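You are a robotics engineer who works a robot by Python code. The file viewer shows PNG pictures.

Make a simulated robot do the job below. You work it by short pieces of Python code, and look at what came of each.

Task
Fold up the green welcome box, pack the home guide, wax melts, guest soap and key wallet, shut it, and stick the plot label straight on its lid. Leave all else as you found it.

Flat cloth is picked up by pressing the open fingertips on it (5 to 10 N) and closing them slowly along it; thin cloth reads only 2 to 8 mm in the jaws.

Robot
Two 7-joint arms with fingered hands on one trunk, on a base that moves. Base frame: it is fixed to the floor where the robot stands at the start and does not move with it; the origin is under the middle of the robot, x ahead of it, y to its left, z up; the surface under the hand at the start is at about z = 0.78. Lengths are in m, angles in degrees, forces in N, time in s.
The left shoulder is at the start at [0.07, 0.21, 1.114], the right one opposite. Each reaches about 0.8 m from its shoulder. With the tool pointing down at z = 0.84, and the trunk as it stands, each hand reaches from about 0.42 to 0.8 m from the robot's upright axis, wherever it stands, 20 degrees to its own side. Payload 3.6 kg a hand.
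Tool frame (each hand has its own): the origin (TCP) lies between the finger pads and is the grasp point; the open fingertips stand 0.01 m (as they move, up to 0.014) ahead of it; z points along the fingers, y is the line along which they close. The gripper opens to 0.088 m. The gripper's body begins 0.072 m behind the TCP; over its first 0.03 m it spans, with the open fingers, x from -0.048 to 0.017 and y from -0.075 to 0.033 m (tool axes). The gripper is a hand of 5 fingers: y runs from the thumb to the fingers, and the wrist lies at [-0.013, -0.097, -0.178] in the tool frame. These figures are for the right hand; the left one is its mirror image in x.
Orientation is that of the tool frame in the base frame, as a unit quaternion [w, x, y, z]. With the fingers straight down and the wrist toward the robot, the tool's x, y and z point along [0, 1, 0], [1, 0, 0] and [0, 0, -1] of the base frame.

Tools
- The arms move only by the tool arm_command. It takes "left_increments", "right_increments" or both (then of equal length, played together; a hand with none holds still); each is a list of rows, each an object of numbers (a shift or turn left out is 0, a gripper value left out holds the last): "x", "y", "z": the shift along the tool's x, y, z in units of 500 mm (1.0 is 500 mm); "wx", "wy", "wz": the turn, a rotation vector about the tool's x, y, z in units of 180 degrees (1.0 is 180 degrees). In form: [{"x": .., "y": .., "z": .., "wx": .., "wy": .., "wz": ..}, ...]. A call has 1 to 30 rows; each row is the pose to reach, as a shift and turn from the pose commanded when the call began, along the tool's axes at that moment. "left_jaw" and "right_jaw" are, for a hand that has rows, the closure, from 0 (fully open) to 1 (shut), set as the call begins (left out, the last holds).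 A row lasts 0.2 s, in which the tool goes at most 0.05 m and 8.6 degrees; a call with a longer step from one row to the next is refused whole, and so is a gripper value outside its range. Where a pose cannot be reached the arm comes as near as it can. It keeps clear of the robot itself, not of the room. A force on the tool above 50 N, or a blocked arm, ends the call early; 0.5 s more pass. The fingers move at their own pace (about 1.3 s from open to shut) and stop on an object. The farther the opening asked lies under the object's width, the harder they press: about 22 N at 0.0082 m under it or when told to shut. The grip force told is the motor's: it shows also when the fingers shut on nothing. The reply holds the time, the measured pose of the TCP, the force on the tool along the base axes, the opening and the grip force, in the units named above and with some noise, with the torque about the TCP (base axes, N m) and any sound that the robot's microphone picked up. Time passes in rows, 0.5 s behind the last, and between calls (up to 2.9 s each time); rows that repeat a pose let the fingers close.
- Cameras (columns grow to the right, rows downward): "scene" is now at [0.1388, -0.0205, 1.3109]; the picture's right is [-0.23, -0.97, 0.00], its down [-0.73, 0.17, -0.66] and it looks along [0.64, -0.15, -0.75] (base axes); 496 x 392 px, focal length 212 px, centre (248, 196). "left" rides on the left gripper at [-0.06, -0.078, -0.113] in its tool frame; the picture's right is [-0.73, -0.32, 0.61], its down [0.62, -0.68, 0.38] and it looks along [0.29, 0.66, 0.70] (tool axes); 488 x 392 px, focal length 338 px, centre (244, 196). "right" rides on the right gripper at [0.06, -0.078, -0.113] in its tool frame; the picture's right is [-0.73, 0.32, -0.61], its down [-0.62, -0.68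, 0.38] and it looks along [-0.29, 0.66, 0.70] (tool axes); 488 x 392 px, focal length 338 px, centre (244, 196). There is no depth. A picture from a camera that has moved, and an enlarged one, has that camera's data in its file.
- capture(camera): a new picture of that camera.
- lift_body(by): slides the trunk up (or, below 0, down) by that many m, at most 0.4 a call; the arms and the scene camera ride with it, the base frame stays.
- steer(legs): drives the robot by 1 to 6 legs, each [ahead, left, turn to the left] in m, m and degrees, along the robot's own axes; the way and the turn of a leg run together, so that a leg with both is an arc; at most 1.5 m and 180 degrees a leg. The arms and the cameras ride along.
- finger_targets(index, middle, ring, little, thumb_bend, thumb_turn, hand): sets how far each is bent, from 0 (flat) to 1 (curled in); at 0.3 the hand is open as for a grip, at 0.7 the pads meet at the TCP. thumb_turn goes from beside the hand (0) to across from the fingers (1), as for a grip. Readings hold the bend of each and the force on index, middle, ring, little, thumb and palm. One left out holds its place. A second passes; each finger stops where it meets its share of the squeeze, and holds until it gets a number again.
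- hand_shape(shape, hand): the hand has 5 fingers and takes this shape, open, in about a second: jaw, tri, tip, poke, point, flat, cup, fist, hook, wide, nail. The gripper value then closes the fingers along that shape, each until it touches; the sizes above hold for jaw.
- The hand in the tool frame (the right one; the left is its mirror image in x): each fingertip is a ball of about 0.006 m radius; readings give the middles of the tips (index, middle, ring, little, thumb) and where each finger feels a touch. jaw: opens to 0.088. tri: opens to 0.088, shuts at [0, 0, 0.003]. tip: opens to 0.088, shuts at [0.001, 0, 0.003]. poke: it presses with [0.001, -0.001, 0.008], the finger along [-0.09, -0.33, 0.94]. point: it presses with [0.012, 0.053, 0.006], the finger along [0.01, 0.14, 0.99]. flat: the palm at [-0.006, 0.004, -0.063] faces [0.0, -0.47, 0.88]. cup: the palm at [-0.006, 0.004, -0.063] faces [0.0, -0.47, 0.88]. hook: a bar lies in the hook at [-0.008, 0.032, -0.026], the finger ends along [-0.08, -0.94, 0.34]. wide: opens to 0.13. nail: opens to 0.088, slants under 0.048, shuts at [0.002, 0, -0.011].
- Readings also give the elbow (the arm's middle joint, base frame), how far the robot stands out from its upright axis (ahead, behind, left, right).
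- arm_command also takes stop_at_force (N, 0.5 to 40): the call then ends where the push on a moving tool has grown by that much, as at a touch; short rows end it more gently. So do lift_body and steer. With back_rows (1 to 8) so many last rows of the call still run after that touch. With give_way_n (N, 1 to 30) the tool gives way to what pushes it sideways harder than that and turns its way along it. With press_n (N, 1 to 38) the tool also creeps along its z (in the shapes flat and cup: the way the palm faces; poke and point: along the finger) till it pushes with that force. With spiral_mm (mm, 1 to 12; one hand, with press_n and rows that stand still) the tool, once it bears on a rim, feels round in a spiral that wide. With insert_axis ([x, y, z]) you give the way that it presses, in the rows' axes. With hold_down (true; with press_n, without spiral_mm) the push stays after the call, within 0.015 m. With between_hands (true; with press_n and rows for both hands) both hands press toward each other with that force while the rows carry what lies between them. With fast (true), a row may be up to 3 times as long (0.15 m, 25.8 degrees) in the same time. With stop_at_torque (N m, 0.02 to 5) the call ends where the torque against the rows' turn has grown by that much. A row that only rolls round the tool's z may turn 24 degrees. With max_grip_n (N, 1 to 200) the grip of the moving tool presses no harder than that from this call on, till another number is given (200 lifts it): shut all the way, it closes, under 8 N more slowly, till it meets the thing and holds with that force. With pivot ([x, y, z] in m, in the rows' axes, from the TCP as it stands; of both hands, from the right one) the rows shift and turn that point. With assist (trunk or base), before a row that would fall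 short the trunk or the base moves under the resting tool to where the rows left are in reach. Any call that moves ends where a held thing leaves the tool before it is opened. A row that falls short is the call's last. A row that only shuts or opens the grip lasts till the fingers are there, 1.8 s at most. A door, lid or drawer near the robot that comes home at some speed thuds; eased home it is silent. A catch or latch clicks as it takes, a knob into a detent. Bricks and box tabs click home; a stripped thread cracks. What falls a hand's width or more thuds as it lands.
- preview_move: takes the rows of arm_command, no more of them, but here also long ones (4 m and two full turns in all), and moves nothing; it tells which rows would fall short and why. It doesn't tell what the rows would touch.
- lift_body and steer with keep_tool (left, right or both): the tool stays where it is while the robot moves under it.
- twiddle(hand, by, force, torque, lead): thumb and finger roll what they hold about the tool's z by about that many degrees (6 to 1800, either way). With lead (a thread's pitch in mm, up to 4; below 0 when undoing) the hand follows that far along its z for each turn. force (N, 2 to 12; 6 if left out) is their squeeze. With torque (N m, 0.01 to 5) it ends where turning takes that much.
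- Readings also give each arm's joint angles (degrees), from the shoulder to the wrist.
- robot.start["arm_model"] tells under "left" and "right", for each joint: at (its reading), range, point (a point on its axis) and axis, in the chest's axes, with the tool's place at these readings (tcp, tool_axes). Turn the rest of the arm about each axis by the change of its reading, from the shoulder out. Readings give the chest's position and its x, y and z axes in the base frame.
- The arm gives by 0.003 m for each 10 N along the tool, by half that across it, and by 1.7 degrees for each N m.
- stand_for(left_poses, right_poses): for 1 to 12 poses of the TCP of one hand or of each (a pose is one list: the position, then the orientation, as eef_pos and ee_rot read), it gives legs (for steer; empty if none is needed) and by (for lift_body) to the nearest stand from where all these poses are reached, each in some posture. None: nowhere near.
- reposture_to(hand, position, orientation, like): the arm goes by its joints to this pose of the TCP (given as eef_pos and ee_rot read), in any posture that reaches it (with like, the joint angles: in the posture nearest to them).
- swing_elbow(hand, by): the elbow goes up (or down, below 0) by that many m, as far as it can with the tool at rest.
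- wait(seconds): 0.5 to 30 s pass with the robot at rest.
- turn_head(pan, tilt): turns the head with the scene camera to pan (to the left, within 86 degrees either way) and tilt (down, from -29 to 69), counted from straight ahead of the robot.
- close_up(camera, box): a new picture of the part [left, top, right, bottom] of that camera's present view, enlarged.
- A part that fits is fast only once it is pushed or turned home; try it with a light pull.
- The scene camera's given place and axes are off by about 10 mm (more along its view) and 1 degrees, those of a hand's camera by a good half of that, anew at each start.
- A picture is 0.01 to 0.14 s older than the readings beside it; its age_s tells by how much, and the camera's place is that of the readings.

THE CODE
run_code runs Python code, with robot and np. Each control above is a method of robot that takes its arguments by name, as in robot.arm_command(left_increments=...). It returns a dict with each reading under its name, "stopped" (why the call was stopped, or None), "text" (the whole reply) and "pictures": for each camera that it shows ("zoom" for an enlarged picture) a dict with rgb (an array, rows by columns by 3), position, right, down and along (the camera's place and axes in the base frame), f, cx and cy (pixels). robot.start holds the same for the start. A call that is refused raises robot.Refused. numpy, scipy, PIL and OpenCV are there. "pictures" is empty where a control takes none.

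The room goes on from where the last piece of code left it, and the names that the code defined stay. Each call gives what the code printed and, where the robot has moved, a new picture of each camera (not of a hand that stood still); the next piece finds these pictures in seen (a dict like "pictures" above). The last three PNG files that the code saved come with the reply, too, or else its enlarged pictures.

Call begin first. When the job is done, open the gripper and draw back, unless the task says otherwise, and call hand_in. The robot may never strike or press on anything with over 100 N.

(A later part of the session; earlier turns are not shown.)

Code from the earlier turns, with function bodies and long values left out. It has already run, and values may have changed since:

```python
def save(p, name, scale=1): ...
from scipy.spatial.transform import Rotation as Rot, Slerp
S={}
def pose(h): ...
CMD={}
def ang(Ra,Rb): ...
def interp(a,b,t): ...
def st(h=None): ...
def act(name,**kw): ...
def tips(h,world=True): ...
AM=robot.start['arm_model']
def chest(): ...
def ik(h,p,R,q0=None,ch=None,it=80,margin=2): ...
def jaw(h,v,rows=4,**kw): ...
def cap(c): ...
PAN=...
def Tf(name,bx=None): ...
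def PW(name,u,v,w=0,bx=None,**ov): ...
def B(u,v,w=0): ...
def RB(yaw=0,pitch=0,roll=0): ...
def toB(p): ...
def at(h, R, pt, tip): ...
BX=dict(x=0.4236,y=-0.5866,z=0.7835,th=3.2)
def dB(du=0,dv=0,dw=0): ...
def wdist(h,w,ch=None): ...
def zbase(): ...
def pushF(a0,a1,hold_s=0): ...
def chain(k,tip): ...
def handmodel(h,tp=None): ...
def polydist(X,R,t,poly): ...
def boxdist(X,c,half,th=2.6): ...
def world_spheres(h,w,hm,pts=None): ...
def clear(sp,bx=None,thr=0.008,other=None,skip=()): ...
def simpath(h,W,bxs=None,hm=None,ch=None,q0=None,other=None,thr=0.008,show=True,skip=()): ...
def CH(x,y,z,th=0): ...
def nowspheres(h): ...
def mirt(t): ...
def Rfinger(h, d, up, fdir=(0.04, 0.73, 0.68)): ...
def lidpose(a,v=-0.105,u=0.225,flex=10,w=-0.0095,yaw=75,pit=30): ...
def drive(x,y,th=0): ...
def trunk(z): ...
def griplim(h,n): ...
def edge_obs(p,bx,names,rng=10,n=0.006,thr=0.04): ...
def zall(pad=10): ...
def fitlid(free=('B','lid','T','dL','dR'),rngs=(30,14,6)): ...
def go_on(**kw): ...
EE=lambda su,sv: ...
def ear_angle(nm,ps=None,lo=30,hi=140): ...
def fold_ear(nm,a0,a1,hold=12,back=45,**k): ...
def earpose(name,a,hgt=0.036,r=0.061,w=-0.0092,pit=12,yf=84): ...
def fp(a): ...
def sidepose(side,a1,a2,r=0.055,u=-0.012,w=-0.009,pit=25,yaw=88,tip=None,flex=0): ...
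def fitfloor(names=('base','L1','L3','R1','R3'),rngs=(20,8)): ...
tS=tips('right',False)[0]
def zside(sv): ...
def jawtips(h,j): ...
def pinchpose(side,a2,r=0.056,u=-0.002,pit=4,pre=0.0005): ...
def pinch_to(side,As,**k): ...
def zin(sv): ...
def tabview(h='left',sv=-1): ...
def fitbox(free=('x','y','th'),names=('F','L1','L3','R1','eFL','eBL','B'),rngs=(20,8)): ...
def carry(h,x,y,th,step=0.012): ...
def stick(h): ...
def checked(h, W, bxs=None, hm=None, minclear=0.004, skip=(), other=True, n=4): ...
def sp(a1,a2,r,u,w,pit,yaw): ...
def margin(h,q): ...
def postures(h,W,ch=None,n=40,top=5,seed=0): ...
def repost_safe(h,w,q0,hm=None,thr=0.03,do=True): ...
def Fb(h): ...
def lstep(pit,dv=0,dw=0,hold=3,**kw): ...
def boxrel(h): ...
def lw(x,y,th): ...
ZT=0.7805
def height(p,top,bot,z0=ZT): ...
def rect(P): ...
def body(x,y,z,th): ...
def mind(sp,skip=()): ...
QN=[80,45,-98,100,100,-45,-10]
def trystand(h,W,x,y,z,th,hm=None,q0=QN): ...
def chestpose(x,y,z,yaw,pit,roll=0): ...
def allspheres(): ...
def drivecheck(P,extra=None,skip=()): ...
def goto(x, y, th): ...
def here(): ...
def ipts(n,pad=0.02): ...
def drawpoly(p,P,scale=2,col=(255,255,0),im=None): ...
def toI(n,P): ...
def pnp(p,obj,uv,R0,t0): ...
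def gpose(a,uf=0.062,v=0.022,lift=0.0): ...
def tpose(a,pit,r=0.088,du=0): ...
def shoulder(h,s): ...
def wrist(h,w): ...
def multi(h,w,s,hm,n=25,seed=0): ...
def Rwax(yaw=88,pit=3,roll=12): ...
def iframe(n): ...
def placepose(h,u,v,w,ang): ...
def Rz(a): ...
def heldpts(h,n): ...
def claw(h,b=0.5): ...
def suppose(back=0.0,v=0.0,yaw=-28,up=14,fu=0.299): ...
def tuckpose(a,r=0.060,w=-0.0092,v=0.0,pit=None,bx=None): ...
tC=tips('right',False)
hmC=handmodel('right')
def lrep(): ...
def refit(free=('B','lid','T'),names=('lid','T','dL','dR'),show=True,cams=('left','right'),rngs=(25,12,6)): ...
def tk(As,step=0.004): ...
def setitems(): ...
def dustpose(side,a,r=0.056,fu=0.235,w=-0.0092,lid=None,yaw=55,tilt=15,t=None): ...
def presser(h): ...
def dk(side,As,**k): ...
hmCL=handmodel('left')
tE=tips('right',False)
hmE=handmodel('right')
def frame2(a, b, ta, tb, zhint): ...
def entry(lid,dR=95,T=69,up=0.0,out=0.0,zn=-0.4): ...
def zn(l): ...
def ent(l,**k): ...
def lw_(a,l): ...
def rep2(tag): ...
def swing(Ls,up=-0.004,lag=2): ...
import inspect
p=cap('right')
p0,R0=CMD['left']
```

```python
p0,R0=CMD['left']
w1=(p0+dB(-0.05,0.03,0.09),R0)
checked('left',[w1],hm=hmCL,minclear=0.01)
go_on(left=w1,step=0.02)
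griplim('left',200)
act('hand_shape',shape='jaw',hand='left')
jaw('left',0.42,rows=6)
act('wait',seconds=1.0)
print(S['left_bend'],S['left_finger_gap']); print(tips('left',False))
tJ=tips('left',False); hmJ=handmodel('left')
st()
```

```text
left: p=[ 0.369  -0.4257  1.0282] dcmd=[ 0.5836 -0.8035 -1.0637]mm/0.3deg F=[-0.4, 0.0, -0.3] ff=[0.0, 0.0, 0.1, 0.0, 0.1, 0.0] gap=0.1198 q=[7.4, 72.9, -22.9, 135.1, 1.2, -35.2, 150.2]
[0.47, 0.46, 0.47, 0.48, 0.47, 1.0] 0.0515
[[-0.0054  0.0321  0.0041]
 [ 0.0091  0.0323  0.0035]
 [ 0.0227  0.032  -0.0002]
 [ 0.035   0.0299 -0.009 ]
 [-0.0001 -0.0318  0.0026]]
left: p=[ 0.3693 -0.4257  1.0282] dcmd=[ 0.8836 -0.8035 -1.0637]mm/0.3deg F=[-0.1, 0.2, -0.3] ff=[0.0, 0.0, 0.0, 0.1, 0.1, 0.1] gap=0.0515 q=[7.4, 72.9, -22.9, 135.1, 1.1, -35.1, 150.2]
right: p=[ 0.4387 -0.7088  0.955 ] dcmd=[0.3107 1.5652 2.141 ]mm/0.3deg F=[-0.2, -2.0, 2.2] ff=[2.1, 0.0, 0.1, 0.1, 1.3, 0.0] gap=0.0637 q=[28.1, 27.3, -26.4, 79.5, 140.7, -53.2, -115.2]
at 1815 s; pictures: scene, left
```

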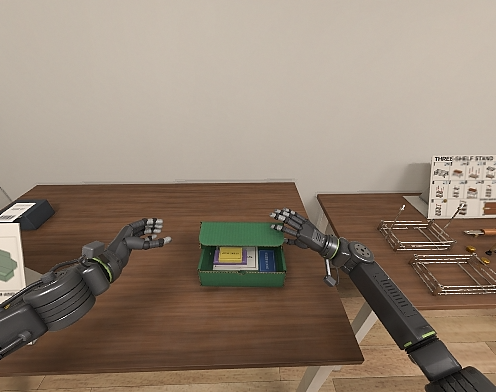

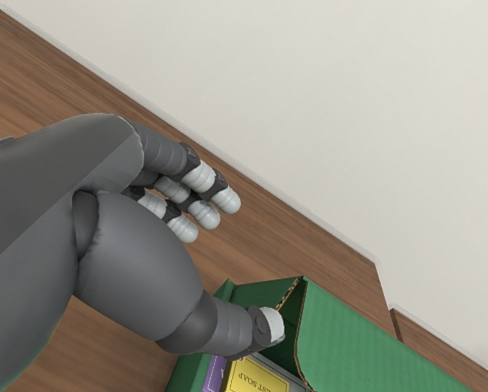

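```python
from scipy.optimize import brentq
def thumbpose(l,T,pit,r=0.045,w=-0.0087,v=0.0,yaw=0):
    bx=dict(BX,lid=l,T=T,dL=90,dR=90)
    return at('left',RB(yaw,pit),PW('T',0.319+r,v,w,bx=bx),tJ[4]),bx
def fgap(l,T,pit,**k):
    w,bx=thumbpose(l,T,pit,**k); Rl,tl=Tf('lid',bx)
    L=((tJ[:3]@w[1].T+w[0])-tl)@Rl
    return -L[:,2].max()-0.0087, 0.319-L[0,0]
PATH=[(39,64,5),(42,72,10),(45,80,17),(48,88,23),(51,96,28),(54,103,32),(58,105,37),(63,105,42),(68,103,47),(71,101,50)]
W=[];bxs=[]
for l,T,pit in PATH:
    w,bx=thumbpose(l,T,pit); W.append(w); bxs.append(bx)
    p0_=brentq(lambda p:fgap(l,T,p)[0],-60,80)
    print(l,T,pit,np.round(fgap(l,T,pit),4),'touch pitch',round(p0_,1),'tip',np.round(toB(PW('T',0.391,0,0,bx=bx)),4),round(wdist('left',w),3))
for q0 in [S['left_joint angles'],QN]:
    simpath('left',W,bxs,hm=hmJ,q0=q0,other=nowspheres('right'),thr=0.008)
    print()
```

```text
39 64 5 [0.0074 0.0085] touch pitch -5.5 tip [-0.086   0.      0.1889] 0.423
Traceback (most recent call last):
  File "code223", line 13, in <module>
    p0_=brentq(lambda p:fgap(l,T,p)[0],-60,80)
ValueError: f(a) and f(b) must have different signs
at 1815 s; pictures: none, as the robot has not moved
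```

```python
W=[];bxs=[]
for l,T,pit in PATH:
    w,bx=thumbpose(l,T,pit); W.append(w); bxs.append(bx)
    print(l,T,pit,np.round(fgap(l,T,pit),4),[round(fgap(l,T,p)[0]*1000) for p in range(-30,70,10)],'tip',np.round(toB(PW('T',0.391,0,0,bx=bx)),4),round(wdist('left',w),3))
for q0 in [S['left_joint angles'],QN]:
    simpath('left',W,bxs,hm=hmJ,q0=q0,other=nowspheres('right'),thr=0.008)
    print()
```

```text
39 64 5 [0.0074 0.0085] [-23, -13, -4, 4, 10, 15, 18, 18, 16, 13] tip [-0.086   0.      0.1889] 0.423
42 72 10 [0.0052 0.012 ] [-29, -19, -10, -2, 5, 10, 14, 15, 14, 11] tip [-0.0883 -0.      0.1704] 0.405
45 80 17 [0.0047 0.014 ] [-35, -25, -15, -7, 1, 6, 10, 12, 12, 9] tip [-0.0878 -0.      0.1527] 0.387
48 88 23 [0.0044 0.0171] [-40, -30, -20, -11, -3, 3, 7, 10, 10, 8] tip [-0.0849  0.      0.1361] 0.376
51 96 28 [0.0043 0.0214] [-45, -34, -24, -14, -6, 0, 5, 8, 9, 8] tip [-0.0798  0.      0.121 ] 0.372
54 103 32 [0.0046 0.0259] [-48, -37, -27, -17, -9, -2, 4, 7, 9, 8] tip [-0.074   0.      0.1084] 0.373
58 105 37 [0.0051 0.0265] [-53, -42, -31, -21, -12, -4, 2, 6, 9, 9] tip [-0.0734  0.      0.0966] 0.372
63 105 42 [0.0051 0.0265] [-58, -47, -36, -26, -16, -8, -1, 4, 8, 9] tip [-0.0744  0.      0.0829] 0.375
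68 103 47 [0.005  0.0249] [-64, -53, -42, -31, -21, -12, -4, 2, 6, 9] tip [-0.0767  0.      0.0696] 0.381
71 101 50 [0.005  0.0233] [-67, -56, -45, -34, -24, -15, -7, 0, 5, 8] tip [-0.0785  0.      0.0616] 0.387
0 [ 94  25 -95 102  51 -78  82] e=0 lid/indextip:8 T/thumb2:8 T/thumbtip:-1
1 [ 93  26 -98 106  43 -78  88] e=0 lid/indextip:5 lid/middletip:6 lid/ringtip:7 T/thumb2:8 T/thumbtip:-1
2 [  95   26 -105  111   34  -78   98] e=0 lid/indextip:5 lid/middletip:5 lid/ringtip:7 T/thumb2:8 T/thumbtip:-1
3 [  99   23 -114  113   27  -78  109] e=0 lid/indextip:4 lid/littletip:8 lid/middletip:5 lid/ringtip:6 T/thumb2:8 T/thumbtip:-1
4 [ 104   18 -125  114   23  -78  122] e=0 lid/indextip:4 lid/little2:8 lid/littletip:7 lid/middletip:5 lid/ringtip:6 T/thumb2:7 T/thumbtip:-1
5 [ 110   10 -137  114   22  -78  135] e=0 lid/indextip:5 lid/little2:8 lid/littletip:7 lid/middletip:5 lid/ringtip:6 T/thumb2:7 T/thumbtip:-1
6 [ 113    3 -144  114   21  -78  145] e=9 lid/indextip:5 lid/littletip:8 lid/middletip:6 lid/ringtip:7 T/thumb2:7 T/thumbtip:-1
7 [ 110    5 -144  113   16  -78  145] e=28 lid/indextip:5 lid/littletip:8 lid/middletip:6 lid/ringtip:7 T/thumb2:7 T/thumbtip:-1
8 [ 107    8 -144  113    9  -78  144] e=46 lid/indextip:5 lid/little2:8 lid/littletip:8 lid/middletip:6 lid/ringtip:7 T/thumb2:7 T/thumbtip:-1
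9 [ 105   10 -144  112    4  -78  143] e=56 lid/indextip:5 lid/little2:8 lid/littletip:8 lid/middletip:5 lid/ringtip:6 T/thumb2:7 T/thumbtip:-1

0 [ 96  25 -98 102  52 -76  84] e=0 lid/indextip:8 T/thumb2:8 T/thumbtip:-1
1 [  95   26 -100  106   44  -77   90] e=0 lid/indextip:5 lid/middletip:6 lid/ringtip:7 T/thumb2:8 T/thumbtip:-1
2 [  95   26 -105  111   34  -78   98] e=0 lid/indextip:5 lid/middletip:5 lid/ringtip:7 T/thumb2:8 T/thumbtip:-1
3 [  99   23 -114  113   27  -78  109] e=0 lid/indextip:4 lid/littletip:8 lid/middletip:5 lid/ringtip:6 T/thumb2:8 T/thumbtip:-1
4 [ 104   18 -125  114   23  -78  122] e=0 lid/indextip:4 lid/little2:8 lid/littletip:7 lid/middletip:5 lid/ringtip:6 T/thumb2:7 T/thumbtip:-1
5 [ 110   10 -137  114   22  -78  135] e=0 lid/indextip:5 lid/little2:8 lid/littletip:7 lid/middletip:5 lid/ringtip:6 T/thumb2:7 T/thumbtip:-1
6 [ 113    3 -144  114   21  -78  145] e=9 lid/indextip:5 lid/littletip:8 lid/middletip:6 lid/ringtip:7 T/thumb2:7 T/thumbtip:-1
7 [ 110    5 -144  113   16  -78  145] e=28 lid/indextip:5 lid/littletip:8 lid/middletip:6 lid/ringtip:7 T/thumb2:7 T/thumbtip:-1
8 [ 107    8 -144  113    9  -78  144] e=46 lid/indextip:5 lid/little2:8 lid/littletip:8 lid/middletip:6 lid/ringtip:7 T/thumb2:7 T/thumbtip:-1
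9 [ 105   10 -144  112    4  -78  143] e=56 lid/indextip:5 lid/little2:8 lid/littletip:8 lid/middletip:5 lid/ringtip:6 T/thumb2:7 T/thumbtip:-1
at 1815 s; pictures: none, as the robot has not moved
```

```python
def thumbpose(l,T,pit,r=0.045,w=-0.0087,v=0.0,phi=0,yaw=0):
    bx=dict(BX,lid=l,T=T,dL=90,dR=90)
    R=RB(yaw,pit)@Rot.from_euler('y',phi,degrees=True).as_matrix()
    return at('left',R,PW('T',0.319+r,v,w,bx=bx),tJ[4]),bx
rg=np.array(AM['left']['range']); print(rg.T)
h0=here(); print(h0)
w,_=thumbpose(50,90,25,phi=20); print('wrist',toB(w[0]+w[1]@[0.013,-0.097,-0.178]))
res=[]
for dx in(0,-0.06):
  for dy in (0,-0.08):
    for z in(1.0,1.08,1.16,1.24):
      for phi in(-45,-30,-15,0,15,30):
        W=[thumbpose(l,T,p,phi=phi)[0] for l,T,p in PATH[::3]]
        o=trystand('left',W,h0[0]+dx,h0[1]+dy,z,0,hmJ,QN)
        if o: res.append((o['mg'],dx,dy,z,phi,o['wd'],o['arm'],o['q'].tolist()))
for r in sorted(res,key=lambda r:-r[0])[:40]: print(r)
```

```text
[[ -66.  -23. -147.    2. -164.  -81. -172.]
 [ 170.  147.  147.  144.  164.   81.  172.]]
(np.float64(-0.131), np.float64(-0.6347), np.float64(1.1623), np.float64(0.005729577932209639))
wrist [-0.2065 -0.0495  0.2849]
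(45, -0.06, 0, 1.16, -45, np.float64(0.459), (70.0, 'T/wrist:70'), [20, 23, -36, 92, -47, 1, 104])
(44, -0.06, -0.08, 1.16, -45, np.float64(0.458), (70.0, 'T/wrist:70'), [19, 33, -33, 92, -16, 8, 81])
(39, 0, -0.08, 1.24, -45, np.float64(0.464), (70.0, 'T/wrist:70'), [2, 24, -21, 90, -28, 19, 79])
(39, -0.06, 0, 1.08, -45, np.float64(0.455), (69.0, 'table/fore:69'), [39, 38, -57, 103, -40, -17, 117])
(39, -0.06, 0, 1.16, -30, np.float64(0.458), (85.0, 'T/wrist:85'), [48, 37, -81, 99, -49, -41, 126])
(39, -0.06, -0.08, 1.08, -45, np.float64(0.454), (69.0, 'table/fore:69'), [28, 43, -40, 104, -20, -4, 97])
(39, -0.06, -0.08, 1.16, -30, np.float64(0.451), (85.0, 'T/wrist:85'), [34, 45, -61, 101, -55, -27, 127])
(39, -0.06, -0.08, 1.24, -45, np.float64(0.507), (70.0, 'T/wrist:70'), [18, 27, -34, 76, -2, 21, 62])
(36, -0.06, 0, 1.24, -30, np.float64(0.481), (85.0, 'T/wrist:85'), [31, 28, -64, 85, -74, -30, 136])
(35, 0, 0, 1.24, -30, np.float64(0.439), (85.0, 'T/wrist:85'), [32, 35, -77, 97, -68, -43, 133])
(35, -0.06, 0, 1.24, -45, np.float64(0.508), (70.0, 'T/wrist:70'), [15, 12, -26, 76, -33, 17, 77])
(34, -0.06, 0, 1.0, -45, np.float64(0.465), (64.0, 'table/fore:64'), [59, 44, -70, 110, -24, -27, 118])
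(33, 0, 0, 1.24, -45, np.float64(0.465), (70.0, 'T/wrist:70'), [2, 10, -19, 90, -54, 17, 92])
(33, -0.06, 0, 1.08, -30, np.float64(0.46), (85.0, 'T/wrist:85'), [65, 41, -90, 109, -32, -48, 121])
(33, -0.06, -0.08, 1.0, -45, np.float64(0.464), (62.0, 'table/fore:62'), [45, 53, -53, 111, -13, -14, 105])
(33, -0.06, -0.08, 1.24, -30, np.float64(0.474), (85.0, 'T/wrist:85'), [6, 10, -12, 87, -80, 12, 110])
(32, -0.06, -0.08, 1.08, -30, np.float64(0.452), (85.0, 'T/wrist:85'), [54, 53, -76, 112, -36, -35, 121])
(31, 0, 0, 1.16, -45, np.float64(0.41), (70.0, 'T/wrist:70'), [15, 32, -43, 105, -68, -10, 128])
(30, 0, -0.08, 1.16, -45, np.float64(0.409), (70.0, 'T/wrist:70'), [5, 33, -24, 105, -47, 6, 107])
(29, 0, -0.08, 1.24, -30, np.float64(0.432), (85.0, 'T/wrist:85'), [19, 43, -58, 99, -81, -29, 143])
(29, -0.06, -0.08, 1.24, -15, np.float64(0.459), (100.0, 'T/wrist:100'), [46, 39, -88, 93, -54, -52, 128])
(28, -0.06, 0, 1.0, -30, np.float64(0.475), (85.0, 'T/wrist:85'), [80, 43, -94, 116, -17, -51, 118])
(27, 0, 0, 1.16, -30, np.float64(0.399), (85.0, 'T/wrist:85'), [50, 41, -89, 111, -49, -52, 125])
(26, -0.06, -0.08, 1.0, -30, np.float64(0.468), (85.0, 'T/wrist:85'), [71, 56, -83, 118, -18, -38, 114])
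(25, 0, 0, 1.08, -45, np.float64(0.395), (70.0, 'T/wrist:70'), [42, 47, -69, 116, -46, -30, 127])
(25, 0, -0.08, 1.08, -45, np.float64(0.394), (70.0, 'T/wrist:70'), [22, 52, -43, 117, -47, -13, 126])
(25, 0, -0.08, 1.16, -30, np.float64(0.391), (85.0, 'T/wrist:85'), [39, 54, -77, 114, -57, -40, 132])
(24, -0.06, -0.08, 1.16, -15, np.float64(0.45), (100.0, 'T/wrist:100'), [60, 45, -96, 106, -39, -57, 121])
(22, -0.06, -0.08, 1.08, -15, np.float64(0.456), (100.0, 'T/wrist:100'), [74, 48, -100, 116, -25, -59, 115])
(21, 0, 0, 1.08, -30, np.float64(0.401), (85.0, 'T/wrist:85'), [66, 45, -96, 122, -34, -58, 121])
(20, 0, 0, 1.0, -45, np.float64(0.407), (70.0, 'T/wrist:70'), [63, 51, -79, 124, -29, -37, 124])
(20, 0, -0.08, 1.0, -45, np.float64(0.406), (70.0, 'T/wrist:70'), [47, 63, -61, 124, -31, -22, 125])
(20, 0, -0.08, 1.24, -15, np.float64(0.413), (100.0, 'T/wrist:100'), [45, 44, -95, 104, -54, -61, 126])
(19, 0, -0.08, 1.08, -30, np.float64(0.393), (85.0, 'T/wrist:85'), [57, 59, -86, 124, -39, -45, 124])
(19, -0.06, 0, 1.24, -15, np.float64(0.473), (100.0, 'T/wrist:100'), [54, 27, -99, 88, -46, -62, 126])
(18, -0.06, -0.08, 1.0, -15, np.float64(0.475), (100.0, 'T/wrist:100'), [88, 50, -101, 122, -11, -60, 110])
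(15, 0, 0, 1.0, -30, np.float64(0.419), (85.0, 'T/wrist:85'), [82, 46, -99, 129, -18, -61, 118])
(15, 0, -0.08, 1.16, -15, np.float64(0.39), (100.0, 'T/wrist:100'), [60, 49, -102, 118, -42, -66, 120])
(13, 0, -0.08, 1.0, -30, np.float64(0.411), (85.0, 'T/wrist:85'), [74, 62, -90, 131, -21, -46, 117])
(13, -0.06, 0, 1.16, -15, np.float64(0.465), (100.0, 'T/wrist:100'), [68, 31, -105, 102, -32, -68, 121])
at 1815 s; pictures: none, as the robot has not moved
```

```python
act('finger_targets',ring=0.42,little=0.3,hand='left'); act('wait',seconds=1.0)
tJ=tips('left',False); hmJ=handmodel('left'); print(S['left_bend'],tJ)
PHI=-27
WL=[thumbpose(l,T,p,phi=PHI) for l,T,p in PATH]
rs=simpath('left',[w for w,b in WL],[b for w,b in WL],hm=hmJ,q0=[50,41,-89,111,-49,-52,125],other=nowspheres('right'),thr=0.008)
othL=[world_spheres('left',w,hmJ,r[2]) for (w,b),r in zip(WL,rs)]
oth=tuple(np.concatenate([o[i] for o in (othL[0],othL[-1])]) for i in range(3))
rgR=np.array(AM['right']['range'])
res=[]
for yaw in range(30,121,15):
  for pit in range(-10,61,10):
    for roll in range(-60,61,15):
        R=RB(yaw,pit,roll)
        # put the hand so that its nearest fingertip touches the back wall
        t=tC[:3]@R.T; k=int(np.argmin(t[:,0]))
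        w=at('right',R,B(0.0813+0.0026+0.0065,-0.04,0.045),tC[k])
        if wdist('right',w)>0.575: continue
        X,r,N=world_spheres('right',w,hmC)
        m=~np.array([n.endswith('tip') or n.endswith('2') for n in N])
        o=clear((X[m],r[m],N[m]),dict(BX,lid=38),0.03,oth)
        d=min([float(s.split(':')[1]) for s in o]+[30])
        if d<4: continue
        o2=clear((X[~m],r[~m],N[~m]),dict(BX,lid=38),-0.0015,oth)
        if o2: continue
        q,e,pts=ik('right',*w,margin=3)
        if e>0.001: continue
        res.append((d,round(np.minimum(q-rgR[:,0],rgR[:,1]-q).min()),yaw,pit,roll,k,round(wdist('right',w),3),np.round(q).astype(int).tolist(),o[:6]))
for r in sorted(res,key=lambda r:-min(r[0],r[1]))[:20]: print(r)
```

```text
[0.47, 0.46, 0.42, 0.33, 0.46, 1.0] [[-0.0054  0.0321  0.0041]
 [ 0.0091  0.0323  0.0035]
 [ 0.0237  0.0372 -0.0008]
 [ 0.0351  0.0457 -0.0153]
 [ 0.0001 -0.0331  0.0021]]
0 [ 87  39 -91 107  49 -53  90] e=0 lid/middletip:7 T/thumb2:7 T/thumbtip:-1
1 [ 84  40 -91 111  38 -53  96] e=0 lid/indextip:8 lid/middletip:5 lid/ringtip:7 T/thumb2:7 T/thumbtip:-1
2 [ 79  41 -92 115  24 -53 101] e=0 lid/indextip:7 lid/middletip:4 lid/ringtip:8 T/thumb2:7 T/thumbtip:-1
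3 [ 75  42 -92 117  12 -54 105] e=0 lid/indextip:7 lid/middletip:4 lid/ringtip:8 T/thumb2:7 T/thumbtip:-1
4 [ 71  42 -92 117   1 -54 108] e=0 lid/indextip:6 lid/middletip:4 lid/ringtip:8 T/thumb2:7 T/thumbtip:-1
5 [ 67  42 -92 116  -8 -54 111] e=0 lid/indextip:7 lid/middletip:5 T/thumb2:6 T/thumbtip:-1
6 [ 63  42 -92 116 -18 -54 114] e=0 lid/indextip:7 lid/middletip:5 T/thumb2:6 T/thumbtip:-1
7 [ 59  41 -92 115 -29 -55 117] e=0 lid/indextip:7 lid/middletip:5 T/thumb2:6 T/thumbtip:-1
8 [ 55  41 -93 113 -40 -56 121] e=0 lid/indextip:7 lid/middletip:5 T/thumb2:6 T/thumbtip:-1
9 [ 53  40 -93 112 -46 -57 123] e=0 lid/indextip:7 lid/middletip:5 T/thumb2:7 T/thumbtip:-1
at 1817 s; pictures: scene
```

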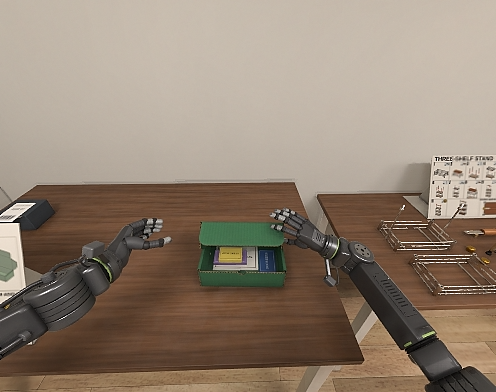

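```python
print(tS); print(tE)
tOpen=np.array([[0.005,0.049,0.002],[-0.009,0.05,0.003],[-0.023,0.05,0],[-0.036,0.048,-0.016],[0,-0.05,0.001]])
tOpen2=tOpen.copy(); tOpen2[4]=[0,-0.007,0.003]
tOpen3=tOpen.copy(); tOpen3[4]=tC[4]
shapes={'claw':(tC,hmC),'open':(tOpen,handmodel('right',tOpen)),'openthumbin':(tOpen2,handmodel('right',tOpen2)),'openside':(tOpen3,handmodel('right',tOpen3))}
import time; t0=time.time()
res=[]
for nm,(tt,hm_) in shapes.items():
 for vv in(-0.05,-0.08):
  for yaw in range(45,136,15):
   for pit in range(-15,61,15):
    for roll in range(-60,61,20):
        R=RB(yaw,pit,roll)
        t=tt[:3]@R.T; k=int(np.argmin(t[:,0]))
        w=at('right',R,B(0.0813+0.0026+0.0065,vv,0.05),tt[k])
        wd=wdist('right',w)
        if wd>0.66: continue
        X,r,N=world_spheres('right',w,hm_)
        m=~np.array([n.endswith('tip') or n.endswith('2') for n in N])|np.array([n.startswith('thumb') for n in N])
        bx=dict(BX,lid=38)
        D=np.min([polydist(X,*Tf(n,bx),PAN[n][3])-r for n in('lid','B','R1','dR','T')]+[X[:,2]-ZT-r],0)
        if D[m].min()<0.003 or D[~m].min()<-0.0015: continue
        res.append((round(D[m].min()*1000),str(N[m][np.argmin(D[m])]),nm,vv,yaw,pit,roll,k,round(wd,3)))
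print(time.time()-t0,len(res))
for r in sorted(res,key=lambda r:r[-1])[:40]: print(r)
```

```text
[ 0.0084  0.0783 -0.0183]
[[ 0.0047  0.0376  0.0024]
 [-0.0095  0.075  -0.0058]
 [-0.0252  0.0715 -0.0103]
 [-0.0404  0.0564 -0.0217]
 [ 0.     -0.038   0.0018]]
2.098278522491455 12
(6, 'index1', 'claw', -0.08, 45, 30, 60, 0, np.float64(0.622))
(4, 'index1', 'claw', -0.08, 60, 15, 20, 0, np.float64(0.627))
(4, 'index1', 'open', -0.08, 45, -15, 20, 0, np.float64(0.632))
(6, 'index1', 'claw', -0.08, 60, 45, 60, 0, np.float64(0.641))
(5, 'index1', 'open', -0.08, 45, 0, 40, 0, np.float64(0.643))
(5, 'index1', 'openside', -0.08, 45, 0, 40, 0, np.float64(0.643))
(3, 'index1', 'openside', -0.08, 45, 15, 60, 0, np.float64(0.644))
(6, 'index1', 'claw', -0.08, 60, 30, 40, 0, np.float64(0.646))
(3, 'thumbtip', 'claw', -0.05, 45, 0, 40, 0, np.float64(0.656))
(4, 'thumbtip', 'claw', -0.08, 45, 0, 40, 0, np.float64(0.656))
(10, 'index1', 'claw', -0.08, 45, 15, 60, 0, np.float64(0.658))
(4, 'thumbtip', 'openside', -0.05, 60, 15, 40, 0, np.float64(0.659))
at 1817 s; pictures: none, as the robot has not moved
```

```python
cands=[]
for nm in ('claw','open'):
 tt,hm_=shapes[nm]
 for vv in(-0.06,-0.08,-0.095):
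  for ww in (0.05,0.06):
   for yaw in range(30,91,10):
    for pit in range(-10,61,10):
     for roll in range(0,91,15):
        R=RB(yaw,pit,roll)
        t=tt[:3]@R.T; k=int(np.argmin(t[:,0]))
        w=at('right',R,B(0.0813+0.0026+0.0065,vv,ww),tt[k])
        wd=wdist('right',w)
        if wd>0.69: continue
        X,r,N=world_spheres('right',w,hm_)
        m=~np.array([n.endswith('tip') or n.endswith('2') for n in N])|np.array([n.startswith('thumb') for n in N])
        bx=dict(BX,lid=38)
        D=np.min([polydist(X,*Tf(n,bx),PAN[n][3])-r for n in('lid','B','R1','dR','T')]+[X[:,2]-ZT-r-0.005],0)
        if D[m].min()<0.005 or D[~m].min()<-0.0015: continue
        cands.append((round(D[m].min()*1000),str(N[m][np.argmin(D[m])]),nm,vv,ww,yaw,pit,roll,k,round(wd,3),w))
print(len(cands))
for vv in(-0.06,-0.08,-0.095):
    for r in sorted([c for c in cands if c[3]==vv],key=lambda r:r[9])[:8]: print(r[:-1])
for x in(-0.13,-0.10,-0.07,-0.04):
    print(x,[ (y,th,mind(body(x,y,1.12,th))[0]) for y in(-0.58,-0.635,-0.68) for th in(0,10,20)])
```

```text
291
(5, 'thumb1', 'claw', -0.06, 0.06, 30, 0, 45, 0, np.float64(0.617))
(10, 'index1', 'claw', -0.06, 0.06, 30, -10, 30, 0, np.float64(0.619))
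(7, 'palm', 'claw', -0.06, 0.06, 30, 10, 75, 0, np.float64(0.638))
(8, 'palm', 'claw', -0.06, 0.06, 40, 20, 75, 0, np.float64(0.642))
(7, 'palm', 'claw', -0.06, 0.05, 30, 10, 75, 0, np.float64(0.643))
(11, 'index1', 'claw', -0.06, 0.06, 30, 0, 60, 0, np.float64(0.644))
(10, 'index1', 'claw', -0.06, 0.06, 40, -10, 30, 0, np.float64(0.644))
(5, 'thumbtip', 'claw', -0.06, 0.05, 40, -10, 30, 0, np.float64(0.646))
(6, 'index1', 'claw', -0.08, 0.06, 30, 20, 75, 0, np.float64(0.611))
(5, 'index1', 'claw', -0.08, 0.06, 50, 30, 45, 0, np.float64(0.615))
(6, 'index1', 'claw', -0.08, 0.05, 30, 20, 75, 0, np.float64(0.616))
(8, 'index1', 'claw', -0.08, 0.06, 30, 10, 60, 0, np.float64(0.616))
(6, 'index1', 'claw', -0.08, 0.06, 40, 30, 75, 0, np.float64(0.616))
(10, 'index1', 'claw', -0.08, 0.06, 30, -10, 30, 0, np.float64(0.618))
(7, 'thumb2', 'claw', -0.08, 0.06, 30, 0, 45, 0, np.float64(0.618))
(5, 'index1', 'claw', -0.08, 0.05, 50, 30, 45, 0, np.float64(0.62))
(5, 'index1', 'claw', -0.095, 0.06, 30, 20, 60, 0, np.float64(0.592))
(5, 'index1', 'claw', -0.095, 0.05, 30, 20, 60, 0, np.float64(0.597))
(6, 'index1', 'claw', -0.095, 0.06, 40, 20, 45, 0, np.float64(0.602))
(6, 'index1', 'claw', -0.095, 0.05, 40, 20, 45, 0, np.float64(0.606))
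(6, 'index1', 'claw', -0.095, 0.06, 30, 20, 75, 0, np.float64(0.613))
(5, 'index1', 'claw', -0.095, 0.06, 50, 30, 45, 0, np.float64(0.617))
(6, 'index1', 'claw', -0.095, 0.05, 30, 20, 75, 0, np.float64(0.618))
(10, 'index1', 'claw', -0.095, 0.06, 30, -10, 30, 0, np.float64(0.618))
-0.13 [(-0.58, 0, 123.0), (-0.58, 10, 118.0), (-0.58, 20, 128.0), (-0.635, 0, 107.0), (-0.635, 10, 91.0), (-0.635, 20, 91.0), (-0.68, 0, 104.0), (-0.68, 10, 80.0), (-0.68, 20, 69.0)]
-0.1 [(-0.58, 0, 96.0), (-0.58, 10, 95.0), (-0.58, 20, 109.0), (-0.635, 0, 77.0), (-0.635, 10, 63.0), (-0.635, 20, 68.0), (-0.68, 0, 74.0), (-0.68, 10, 50.0), (-0.68, 20, 42.0)]
-0.07 [(-0.58, 0, 71.0), (-0.58, 10, 74.0), (-0.58, 20, 93.0), (-0.635, 0, 48.0), (-0.635, 10, 37.0), (-0.635, 20, 47.0), (-0.68, 0, 44.0), (-0.68, 10, 20.0), (-0.68, 20, 16.0)]
-0.04 [(-0.58, 0, 47.0), (-0.58, 10, 57.0), (-0.58, 20, 82.0), (-0.635, 0, 19.0), (-0.635, 10, 13.0), (-0.635, 20, 31.0), (-0.68, 0, 14.0), (-0.68, 10, -9.0), (-0.68, 20, -7.0)]
at 1817 s; pictures: none, as the robot has not moved
```

```python
for s in [(-0.09,-0.635,1.12,15),(-0.10,-0.635,1.12,20),(-0.10,-0.635,1.16,20)]:
    print('==',s,mind(body(*s)))
    for v in(0,-0.03):
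      for phi in(-27,-35):
        W=[thumbpose(l,T,p,phi=phi,v=v)[0] for l,T,p in PATH[::3]]
        print(v,phi,trystand('left',W,*s,hmJ,[87,39,-91,107,49,-53,90]))
    print('right now',trystand('right',[CMD['right']],*s,hmE,S['right_joint angles']))
    qr=ik('right',*CMD['right'],ch=CH(*s))[0]
    out=[]
    for c in cands:
        if c[0]<8 or c[3]<-0.085: continue
        o=trystand('right',[c[-1]],*s,shapes[c[2]][1],qr)
        if o and o['wd']<0.565: out.append((c[:-2],o['wd'],o['arm'],o['mg'],o['q'].tolist()))
    for o in sorted(out,key=lambda o:-min(o[0][0]*2,o[3]))[:6]: print(o)
```

```text
== (-0.09, -0.635, 1.12, 15) (55.0, 'legR/base:55')
0 -27 {'st': (-0.09, -0.635, 1.12, 15), 'wd': np.float64(0.418), 'arm': (87.0, 'T/wrist:87'), 'body': (55.0, 'legR/base:55'), 'mg': 26, 'q': array([ 59,  27, -96, 114, -38, -55, 114])}
0 -35 {'st': (-0.09, -0.635, 1.12, 15), 'wd': np.float64(0.415), 'arm': (79.0, 'T/wrist:79'), 'body': (55.0, 'legR/base:55'), 'mg': 29, 'q': array([ 46,  29, -82, 112, -43, -37, 113])}
-0.03 -27 {'st': (-0.09, -0.635, 1.12, 15), 'wd': np.float64(0.427), 'arm': (87.0, 'T/wrist:87'), 'body': (55.0, 'legR/base:55'), 'mg': 21, 'q': array([  62,   21, -100,  112,  -36,  -60,  116])}
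-0.03 -35 {'st': (-0.09, -0.635, 1.12, 15), 'wd': np.float64(0.422), 'arm': (77.0, 'T/wrist:77'), 'body': (55.0, 'legR/base:55'), 'mg': 31, 'q': array([ 51,  24, -87, 110, -43, -43, 115])}
right now {'st': (-0.09, -0.635, 1.12, 15), 'wd': np.float64(0.403), 'arm': (101.0, 'table/fore:101'), 'body': (55.0, 'legR/base:55'), 'mg': 14, 'q': array([  -1,   46,   -3,  107,  150,  -41, -114])}
((12, 'index1', 'claw', -0.06, 0.05, 30, -10, 45, 0), np.float64(0.549), (95.0, 'lid/wrist:95'), 25, [67, 45, -79, 59, 130, -56, -13])
((12, 'index1', 'claw', -0.08, 0.05, 30, -10, 45, 0), np.float64(0.55), (113.0, 'lid/wrist:113'), 23, [65, 47, -75, 59, 129, -58, -14])
((11, 'index1', 'claw', -0.06, 0.06, 30, -10, 45, 0), np.float64(0.546), (98.0, 'lid/wrist:98'), 25, [68, 46, -79, 60, 130, -56, -11])
((11, 'index1', 'claw', -0.08, 0.06, 30, -10, 45, 0), np.float64(0.548), (115.0, 'dR/wrist:115'), 22, [66, 48, -75, 60, 129, -59, -12])
((10, 'index1', 'claw', -0.06, 0.06, 30, -10, 30, 0), np.float64(0.518), (74.0, 'lid/wrist:74'), 37, [85, 48, -103, 72, 124, -44, -2])
((10, 'index1', 'claw', -0.06, 0.06, 40, -10, 30, 0), np.float64(0.543), (89.0, 'lid/wrist:89'), 21, [73, 44, -81, 62, 116, -60, -12])
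== (-0.1, -0.635, 1.12, 20) (68.0, 'legR/base:68')
0 -27 {'st': (-0.1, -0.635, 1.12, 20), 'wd': np.float64(0.447), 'arm': (87.0, 'T/wrist:87'), 'body': (68.0, 'legR/base:68'), 'mg': 29, 'q': array([ 57,  21, -93, 108, -37, -48, 112])}
0 -35 {'st': (-0.1, -0.635, 1.12, 20), 'wd': np.float64(0.444), 'arm': (79.0, 'T/wrist:79'), 'body': (68.0, 'legR/base:68'), 'mg': 36, 'q': array([ 44,  22, -78, 106, -40, -30, 108])}
-0.03 -27 {'st': (-0.1, -0.635, 1.12, 20), 'wd': np.float64(0.455), 'arm': (87.0, 'T/wrist:87'), 'body': (68.0, 'legR/base:68'), 'mg': 28, 'q': array([ 61,  15, -97, 106, -36, -53, 115])}
-0.03 -35 {'st': (-0.1, -0.635, 1.12, 20), 'wd': np.float64(0.45), 'arm': (77.0, 'T/wrist:77'), 'body': (68.0, 'legR/base:68'), 'mg': 34, 'q': array([ 48,  18, -84, 104, -41, -36, 111])}
right now {'st': (-0.1, -0.635, 1.12, 20), 'wd': np.float64(0.401), 'arm': (104.0, 'table/fore:104'), 'body': (68.0, 'legR/base:68'), 'mg': 10, 'q': array([  -9,   48,    6,  108,  154,  -42, -117])}
((12, 'index1', 'claw', -0.06, 0.05, 30, -10, 45, 0), np.float64(0.544), (95.0, 'lid/wrist:95'), 24, [62, 52, -71, 61, 128, -57, -12])
((11, 'index1', 'claw', -0.06, 0.06, 30, -10, 45, 0), np.float64(0.541), (98.0, 'lid/wrist:98'), 24, [62, 53, -71, 63, 127, -57, -10])
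((12, 'index1', 'claw', -0.08, 0.05, 30, -10, 45, 0), np.float64(0.546), (113.0, 'lid/wrist:113'), 22, [59, 53, -67, 61, 126, -59, -13])
((11, 'index1', 'claw', -0.08, 0.06, 30, -10, 45, 0), np.float64(0.543), (115.0, 'dR/wrist:115'), 21, [60, 54, -67, 62, 126, -60, -11])
((10, 'index1', 'claw', -0.06, 0.06, 30, -10, 30, 0), np.float64(0.512), (74.0, 'lid/wrist:74'), 33, [75, 56, -88, 74, 115, -48, 2])
((10, 'index1', 'claw', -0.06, 0.06, 40, 0, 45, 0), np.float64(0.543), (101.0, 'lid/wrist:101'), 25, [58, 52, -66, 62, 130, -56, -20])
== (-0.1, -0.635, 1.16, 20) (68.0, 'legR/base:68')
0 -27 {'st': (-0.1, -0.635, 1.16, 20), 'wd': np.float64(0.447), 'arm': (87.0, 'T/wrist:87'), 'body': (68.0, 'legR/base:68'), 'mg': 32, 'q': array([ 50,  20, -91, 103, -46, -44, 115])}
0 -35 {'st': (-0.1, -0.635, 1.16, 20), 'wd': np.float64(0.445), 'arm': (79.0, 'T/wrist:79'), 'body': (68.0, 'legR/base:68'), 'mg': 39, 'q': array([ 35,  20, -72, 100, -50, -23, 110])}
-0.03 -27 {'st': (-0.1, -0.635, 1.16, 20), 'wd': np.float64(0.455), 'arm': (87.0, 'T/wrist:87'), 'body': (68.0, 'legR/base:68'), 'mg': 30, 'q': array([ 54,  15, -96, 100, -44, -50, 117])}
-0.03 -35 {'st': (-0.1, -0.635, 1.16, 20), 'wd': np.float64(0.452), 'arm': (77.0, 'T/wrist:77'), 'body': (68.0, 'legR/base:68'), 'mg': 34, 'q': array([ 40,  16, -79,  98, -51, -30, 114])}
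right now {'st': (-0.1, -0.635, 1.16, 20), 'wd': np.float64(0.421), 'arm': (105.0, 'table/wrist:105'), 'body': (68.0, 'legR/base:68'), 'mg': 11, 'q': array([  -9,   44,    3,  102,  153,  -46, -122])}
((12, 'index1', 'claw', -0.06, 0.05, 30, -10, 45, 0), np.float64(0.557), (95.0, 'lid/wrist:95'), 26, [60, 49, -74, 55, 132, -55, -18])
((12, 'index1', 'claw', -0.08, 0.05, 30, -10, 45, 0), np.float64(0.559), (113.0, 'lid/wrist:113'), 23, [58, 50, -70, 54, 130, -58, -20])
((11, 'index1', 'claw', -0.06, 0.06, 30, -10, 45, 0), np.float64(0.554), (98.0, 'lid/wrist:98'), 26, [60, 50, -74, 57, 131, -55, -17])
((11, 'index1', 'claw', -0.08, 0.06, 30, -10, 45, 0), np.float64(0.555), (115.0, 'dR/wrist:115'), 23, [58, 51, -70, 56, 130, -58, -18])
((10, 'index1', 'claw', -0.06, 0.06, 30, -10, 30, 0), np.float64(0.523), (74.0, 'lid/wrist:74'), 39, [78, 53, -100, 70, 125, -41, -6])
((10, 'index1', 'claw', -0.06, 0.06, 40, -10, 30, 0), np.float64(0.547), (89.0, 'lid/wrist:89'), 23, [66, 48, -77, 60, 116, -58, -16])
at 1817 s; pictures: none, as the robot has not moved
```

```python
print(S['right_bend'])
act('finger_targets',thumb_bend=0.22,hand='right'); act('wait',seconds=0.6)
print(S['right_bend'],tips('right',False)[[0,4]]); st('right')
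# left arm riding along
c,C=chest(); X,r,N=nowspheres('left'); Xl=(X-c)@C
for th in(5,10,15,20):
    ch=CH(-0.10,-0.635,c[2],th); print(th,mind((Xl@ch[1].T+ch[0],r,N)))
refit(free=('lid','T','dL','dR'),cams=('right',))
```

```text
[0.39, 0.12, 0.12, 0.12, 0.33, 1.0]
[0.38, 0.12, 0.12, 0.12, 0.08, 1.0] [[ 0.0055  0.0421  0.0036]
 [-0.0047 -0.0519 -0.0009]]
right: p=[ 0.4397 -0.7095  0.9553] dcmd=[1.3107 0.8652 2.441 ]mm/0.3deg F=[-0.1, 0.0, -0.3] ff=[1.0, 0.1, 0.0, 0.1, 0.1, 0.0] gap=0.0788 q=[28.1, 27.2, -26.4, 79.4, 140.7, -53.2, -115.2]
5 (104.0, 'T/thumbtip:104')
10 (145.0, 'T/thumbtip:145')
15 (117.0, 'card/ring1:117')
20 (92.0, 'card/ring1:92')
fit 163 pts, med 0.47 {'x': 0.4657, 'y': -0.6069, 'th': 0.2}
fit 204 pts, med 0.36 {'lid': 38.5, 'T': 65.3, 'dL': 83.0, 'dR': 89.6}
at 1819 s; pictures: scene, right, a.png, b.png
```

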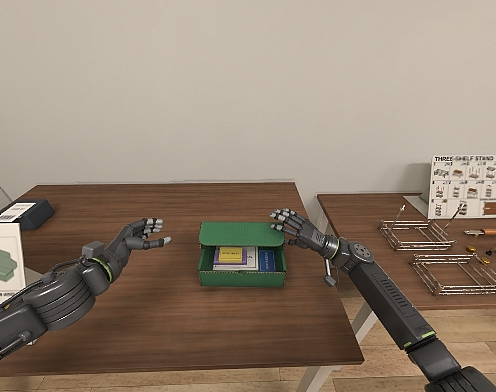

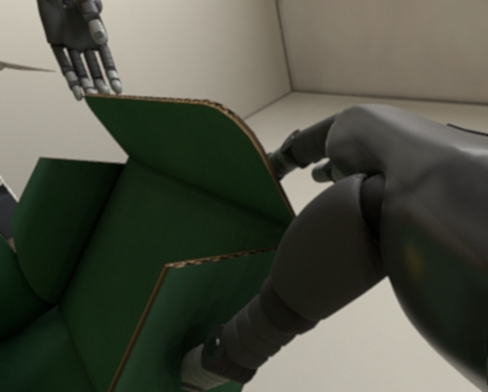

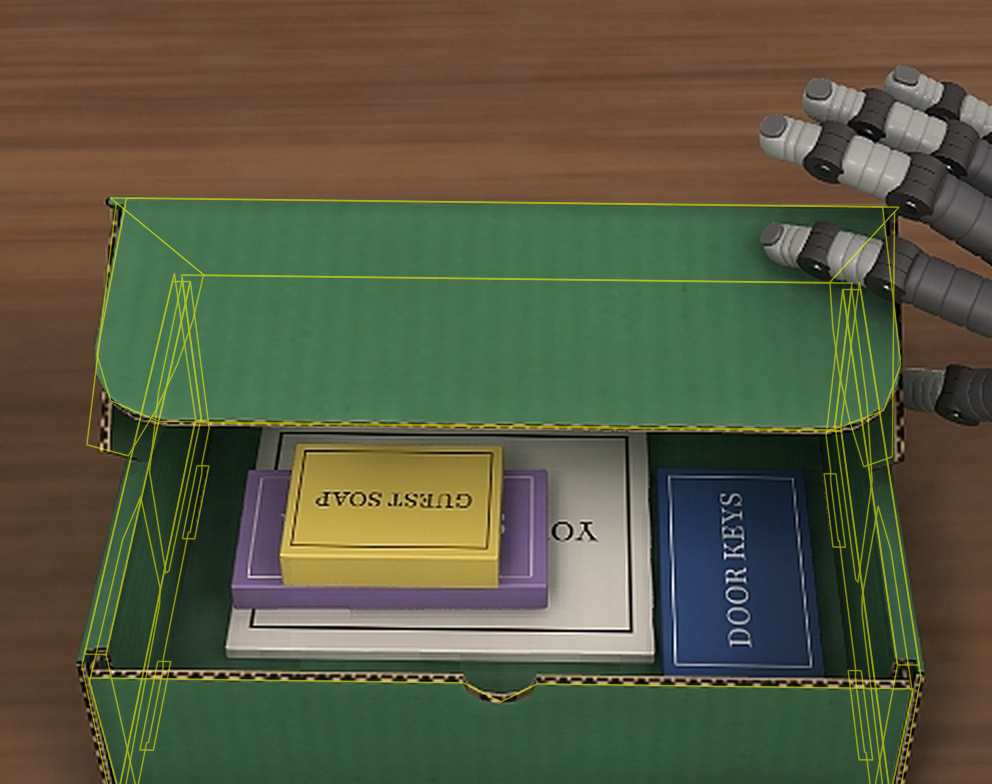

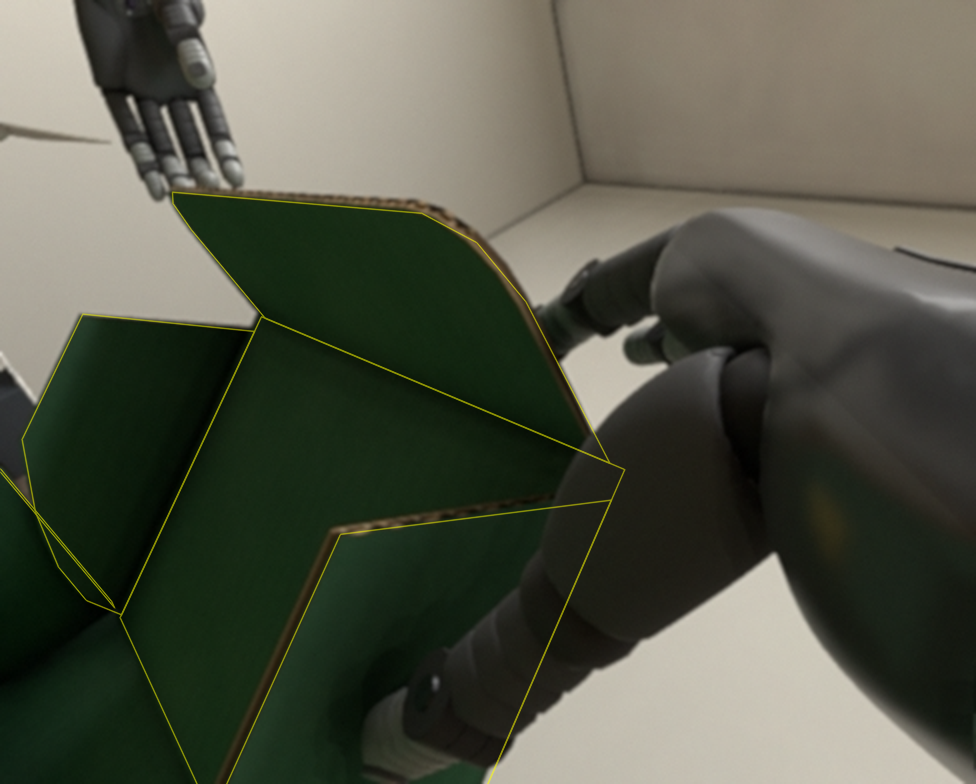

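```python
pR=CMD['right']
r=act('steer',legs=[[0.031,0,0],[0,0,19]],keep_tool='right')
print(r['stopped'],here(),(pose('right')[0]-pR[0])*1000,ang(pose('right')[1],pR[1])); st()
act('turn_head',pan=-19,tilt=35)
BX['dL']=88;BX['dR']=88
refit(free=('lid','T'),names=('lid','T'),cams=('right',))
```

```text
None (np.float64(-0.1014), np.float64(-0.6347), np.float64(1.1615), np.float64(18.904204589085058)) [1.0107 0.8652 2.541 ] 0.38975660434701803
left: p=[ 0.3033 -0.2726  1.0291] dcmd=[0. 0. 0.]mm/0.0deg F=[0.2, -0.3, -0.3] ff=[0.0, 0.0, 0.0, 0.1, 0.0, 0.0] gap=0.0491 q=[7.6, 73.0, -23.0, 135.0, 1.5, -35.2, 150.1]
right: p=[ 0.4394 -0.7095  0.9554] dcmd=[0. 0. 0.]mm/0.0deg F=[1.0, 0.9, 0.7] ff=[1.1, 0.0, 0.0, 0.0, 0.1, 0.0] gap=0.0788 q=[-6.4, 43.0, 1.7, 101.7, 152.0, -46.7, -120.9]
fit 158 pts, med 0.36 {'x': 0.4657, 'y': -0.6064, 'th': 0.2}
fit 161 pts, med 0.31 {'lid': 37.9, 'T': 66.3}
at 1824 s; pictures: scene, left, a.png, b.png
```

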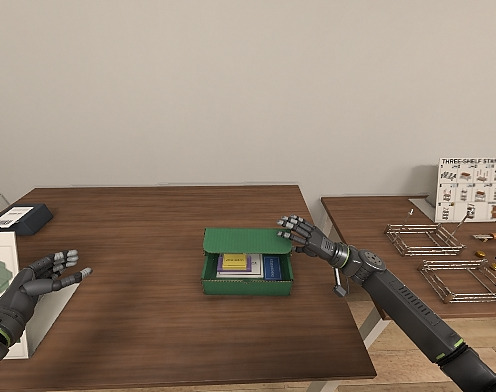

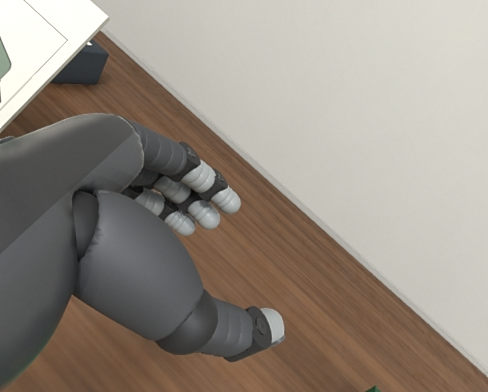

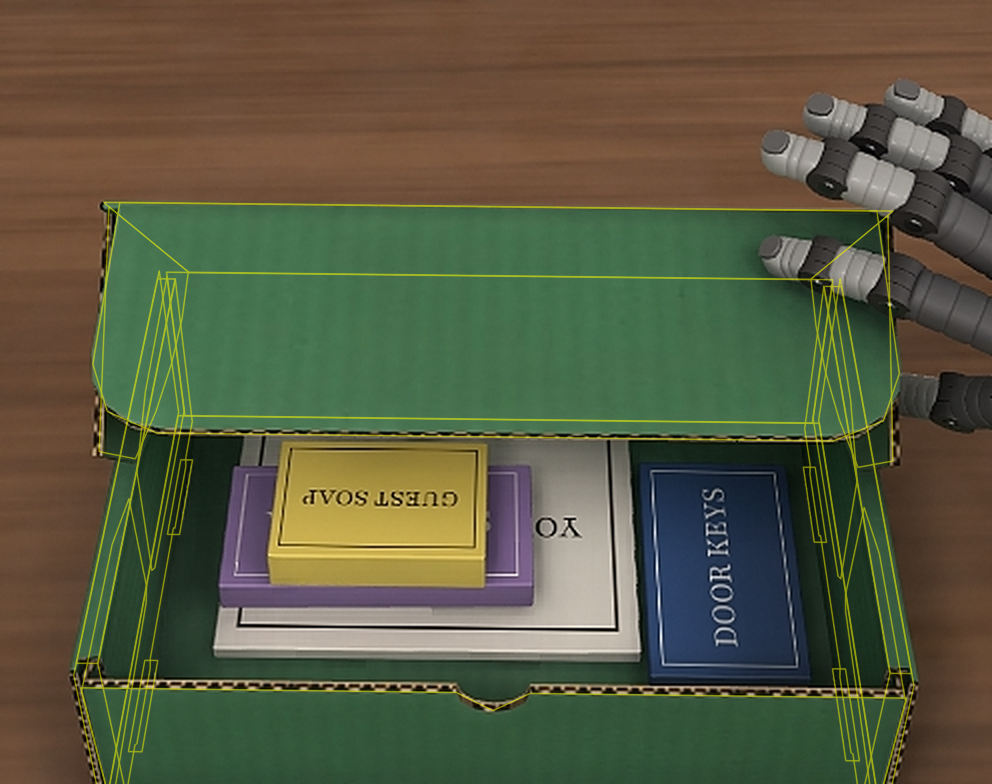

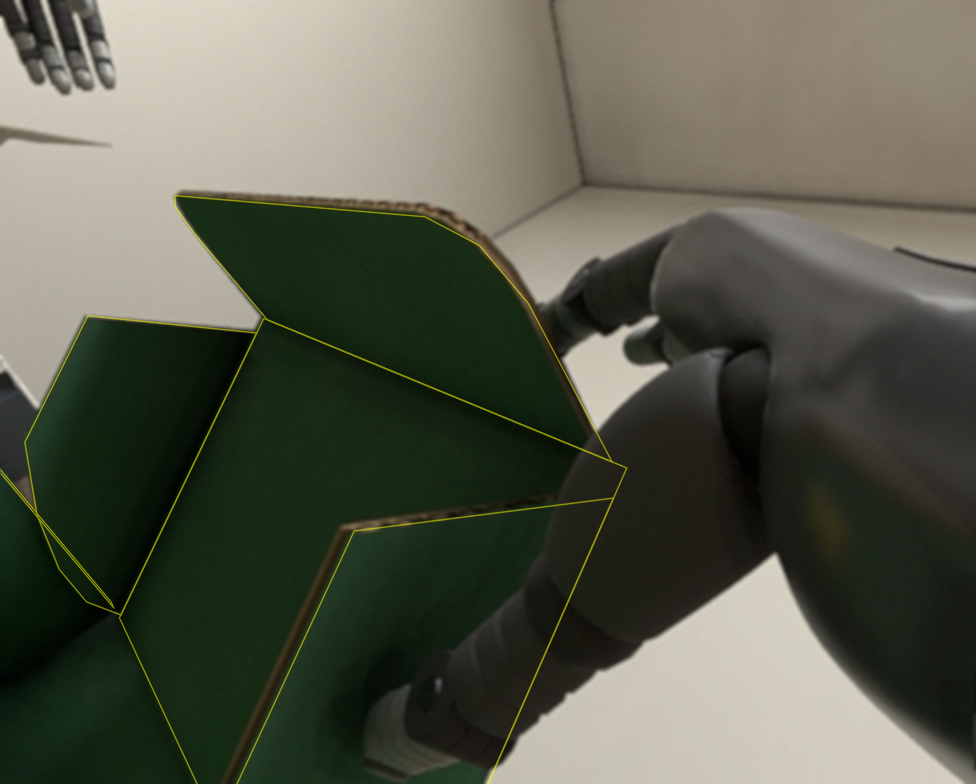

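```python
PHI=-30; VP=-0.025
tJ=tips('left',False); hmJ=handmodel('left'); print(tJ[[0,1,4]])
w0,_=thumbpose(38,66,5,phi=PHI,v=VP)
W=[(np.array([0.34,-0.45,1.05]),interp(CMD['left'],w0,0.6)[1]),(w0[0]+[0,0.01,0.05],w0[1]),(w0[0]+[0,0,0.015],w0[1])]
checked('left',W,hm=hmJ,minclear=0.008)
simpath('left',W,hm=hmJ,other=nowspheres('right'),thr=0.03)
go_on(left=W,step=0.025,hold=1)
refit(free=('lid','T'),names=('lid','T'))
```

```text
[[-0.0054  0.0321  0.0041]
 [ 0.0091  0.0323  0.0035]
 [ 0.0001 -0.0331  0.0021]]
0 [ 56  49 -56 133  39 -57  97] e=0 
1 [ 76  10 -70  94  52 -64  72] e=0 
2 [ 73   9 -73  94  48 -61  74] e=0 lid/index2:24 lid/indextip:19 lid/little2:29 lid/littletip:30 lid/middle2:21 lid/middletip:15 lid/ring2:23 lid/ringtip:17 T/index2:24 T/indextip:19 T/little2:30 T/middle2:22 T/middletip:16 T/ring2:24 T/ringtip:19 T/thumb2:22 T/thumbtip:14
left: p=[ 0.4401 -0.6329  1.0073] dcmd=[ 0.6429 -2.3324  0.1289]mm/0.5deg F=[-0.5, 0.2, -1.0] ff=[0.0, 0.0, 0.1, 0.0, 0.0, 0.0] gap=0.0491 q=[72.3, 9.0, -72.0, 94.4, 46.9, -62.3, 73.4]
fit 156 pts, med 0.37 {'x': 0.4658, 'y': -0.6062, 'th': 0.2}
fit 207 pts, med 0.78 {'lid': 37.6, 'T': 66.0}
at 1829 s; pictures: scene, left, a.png, b.png, c.png
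```

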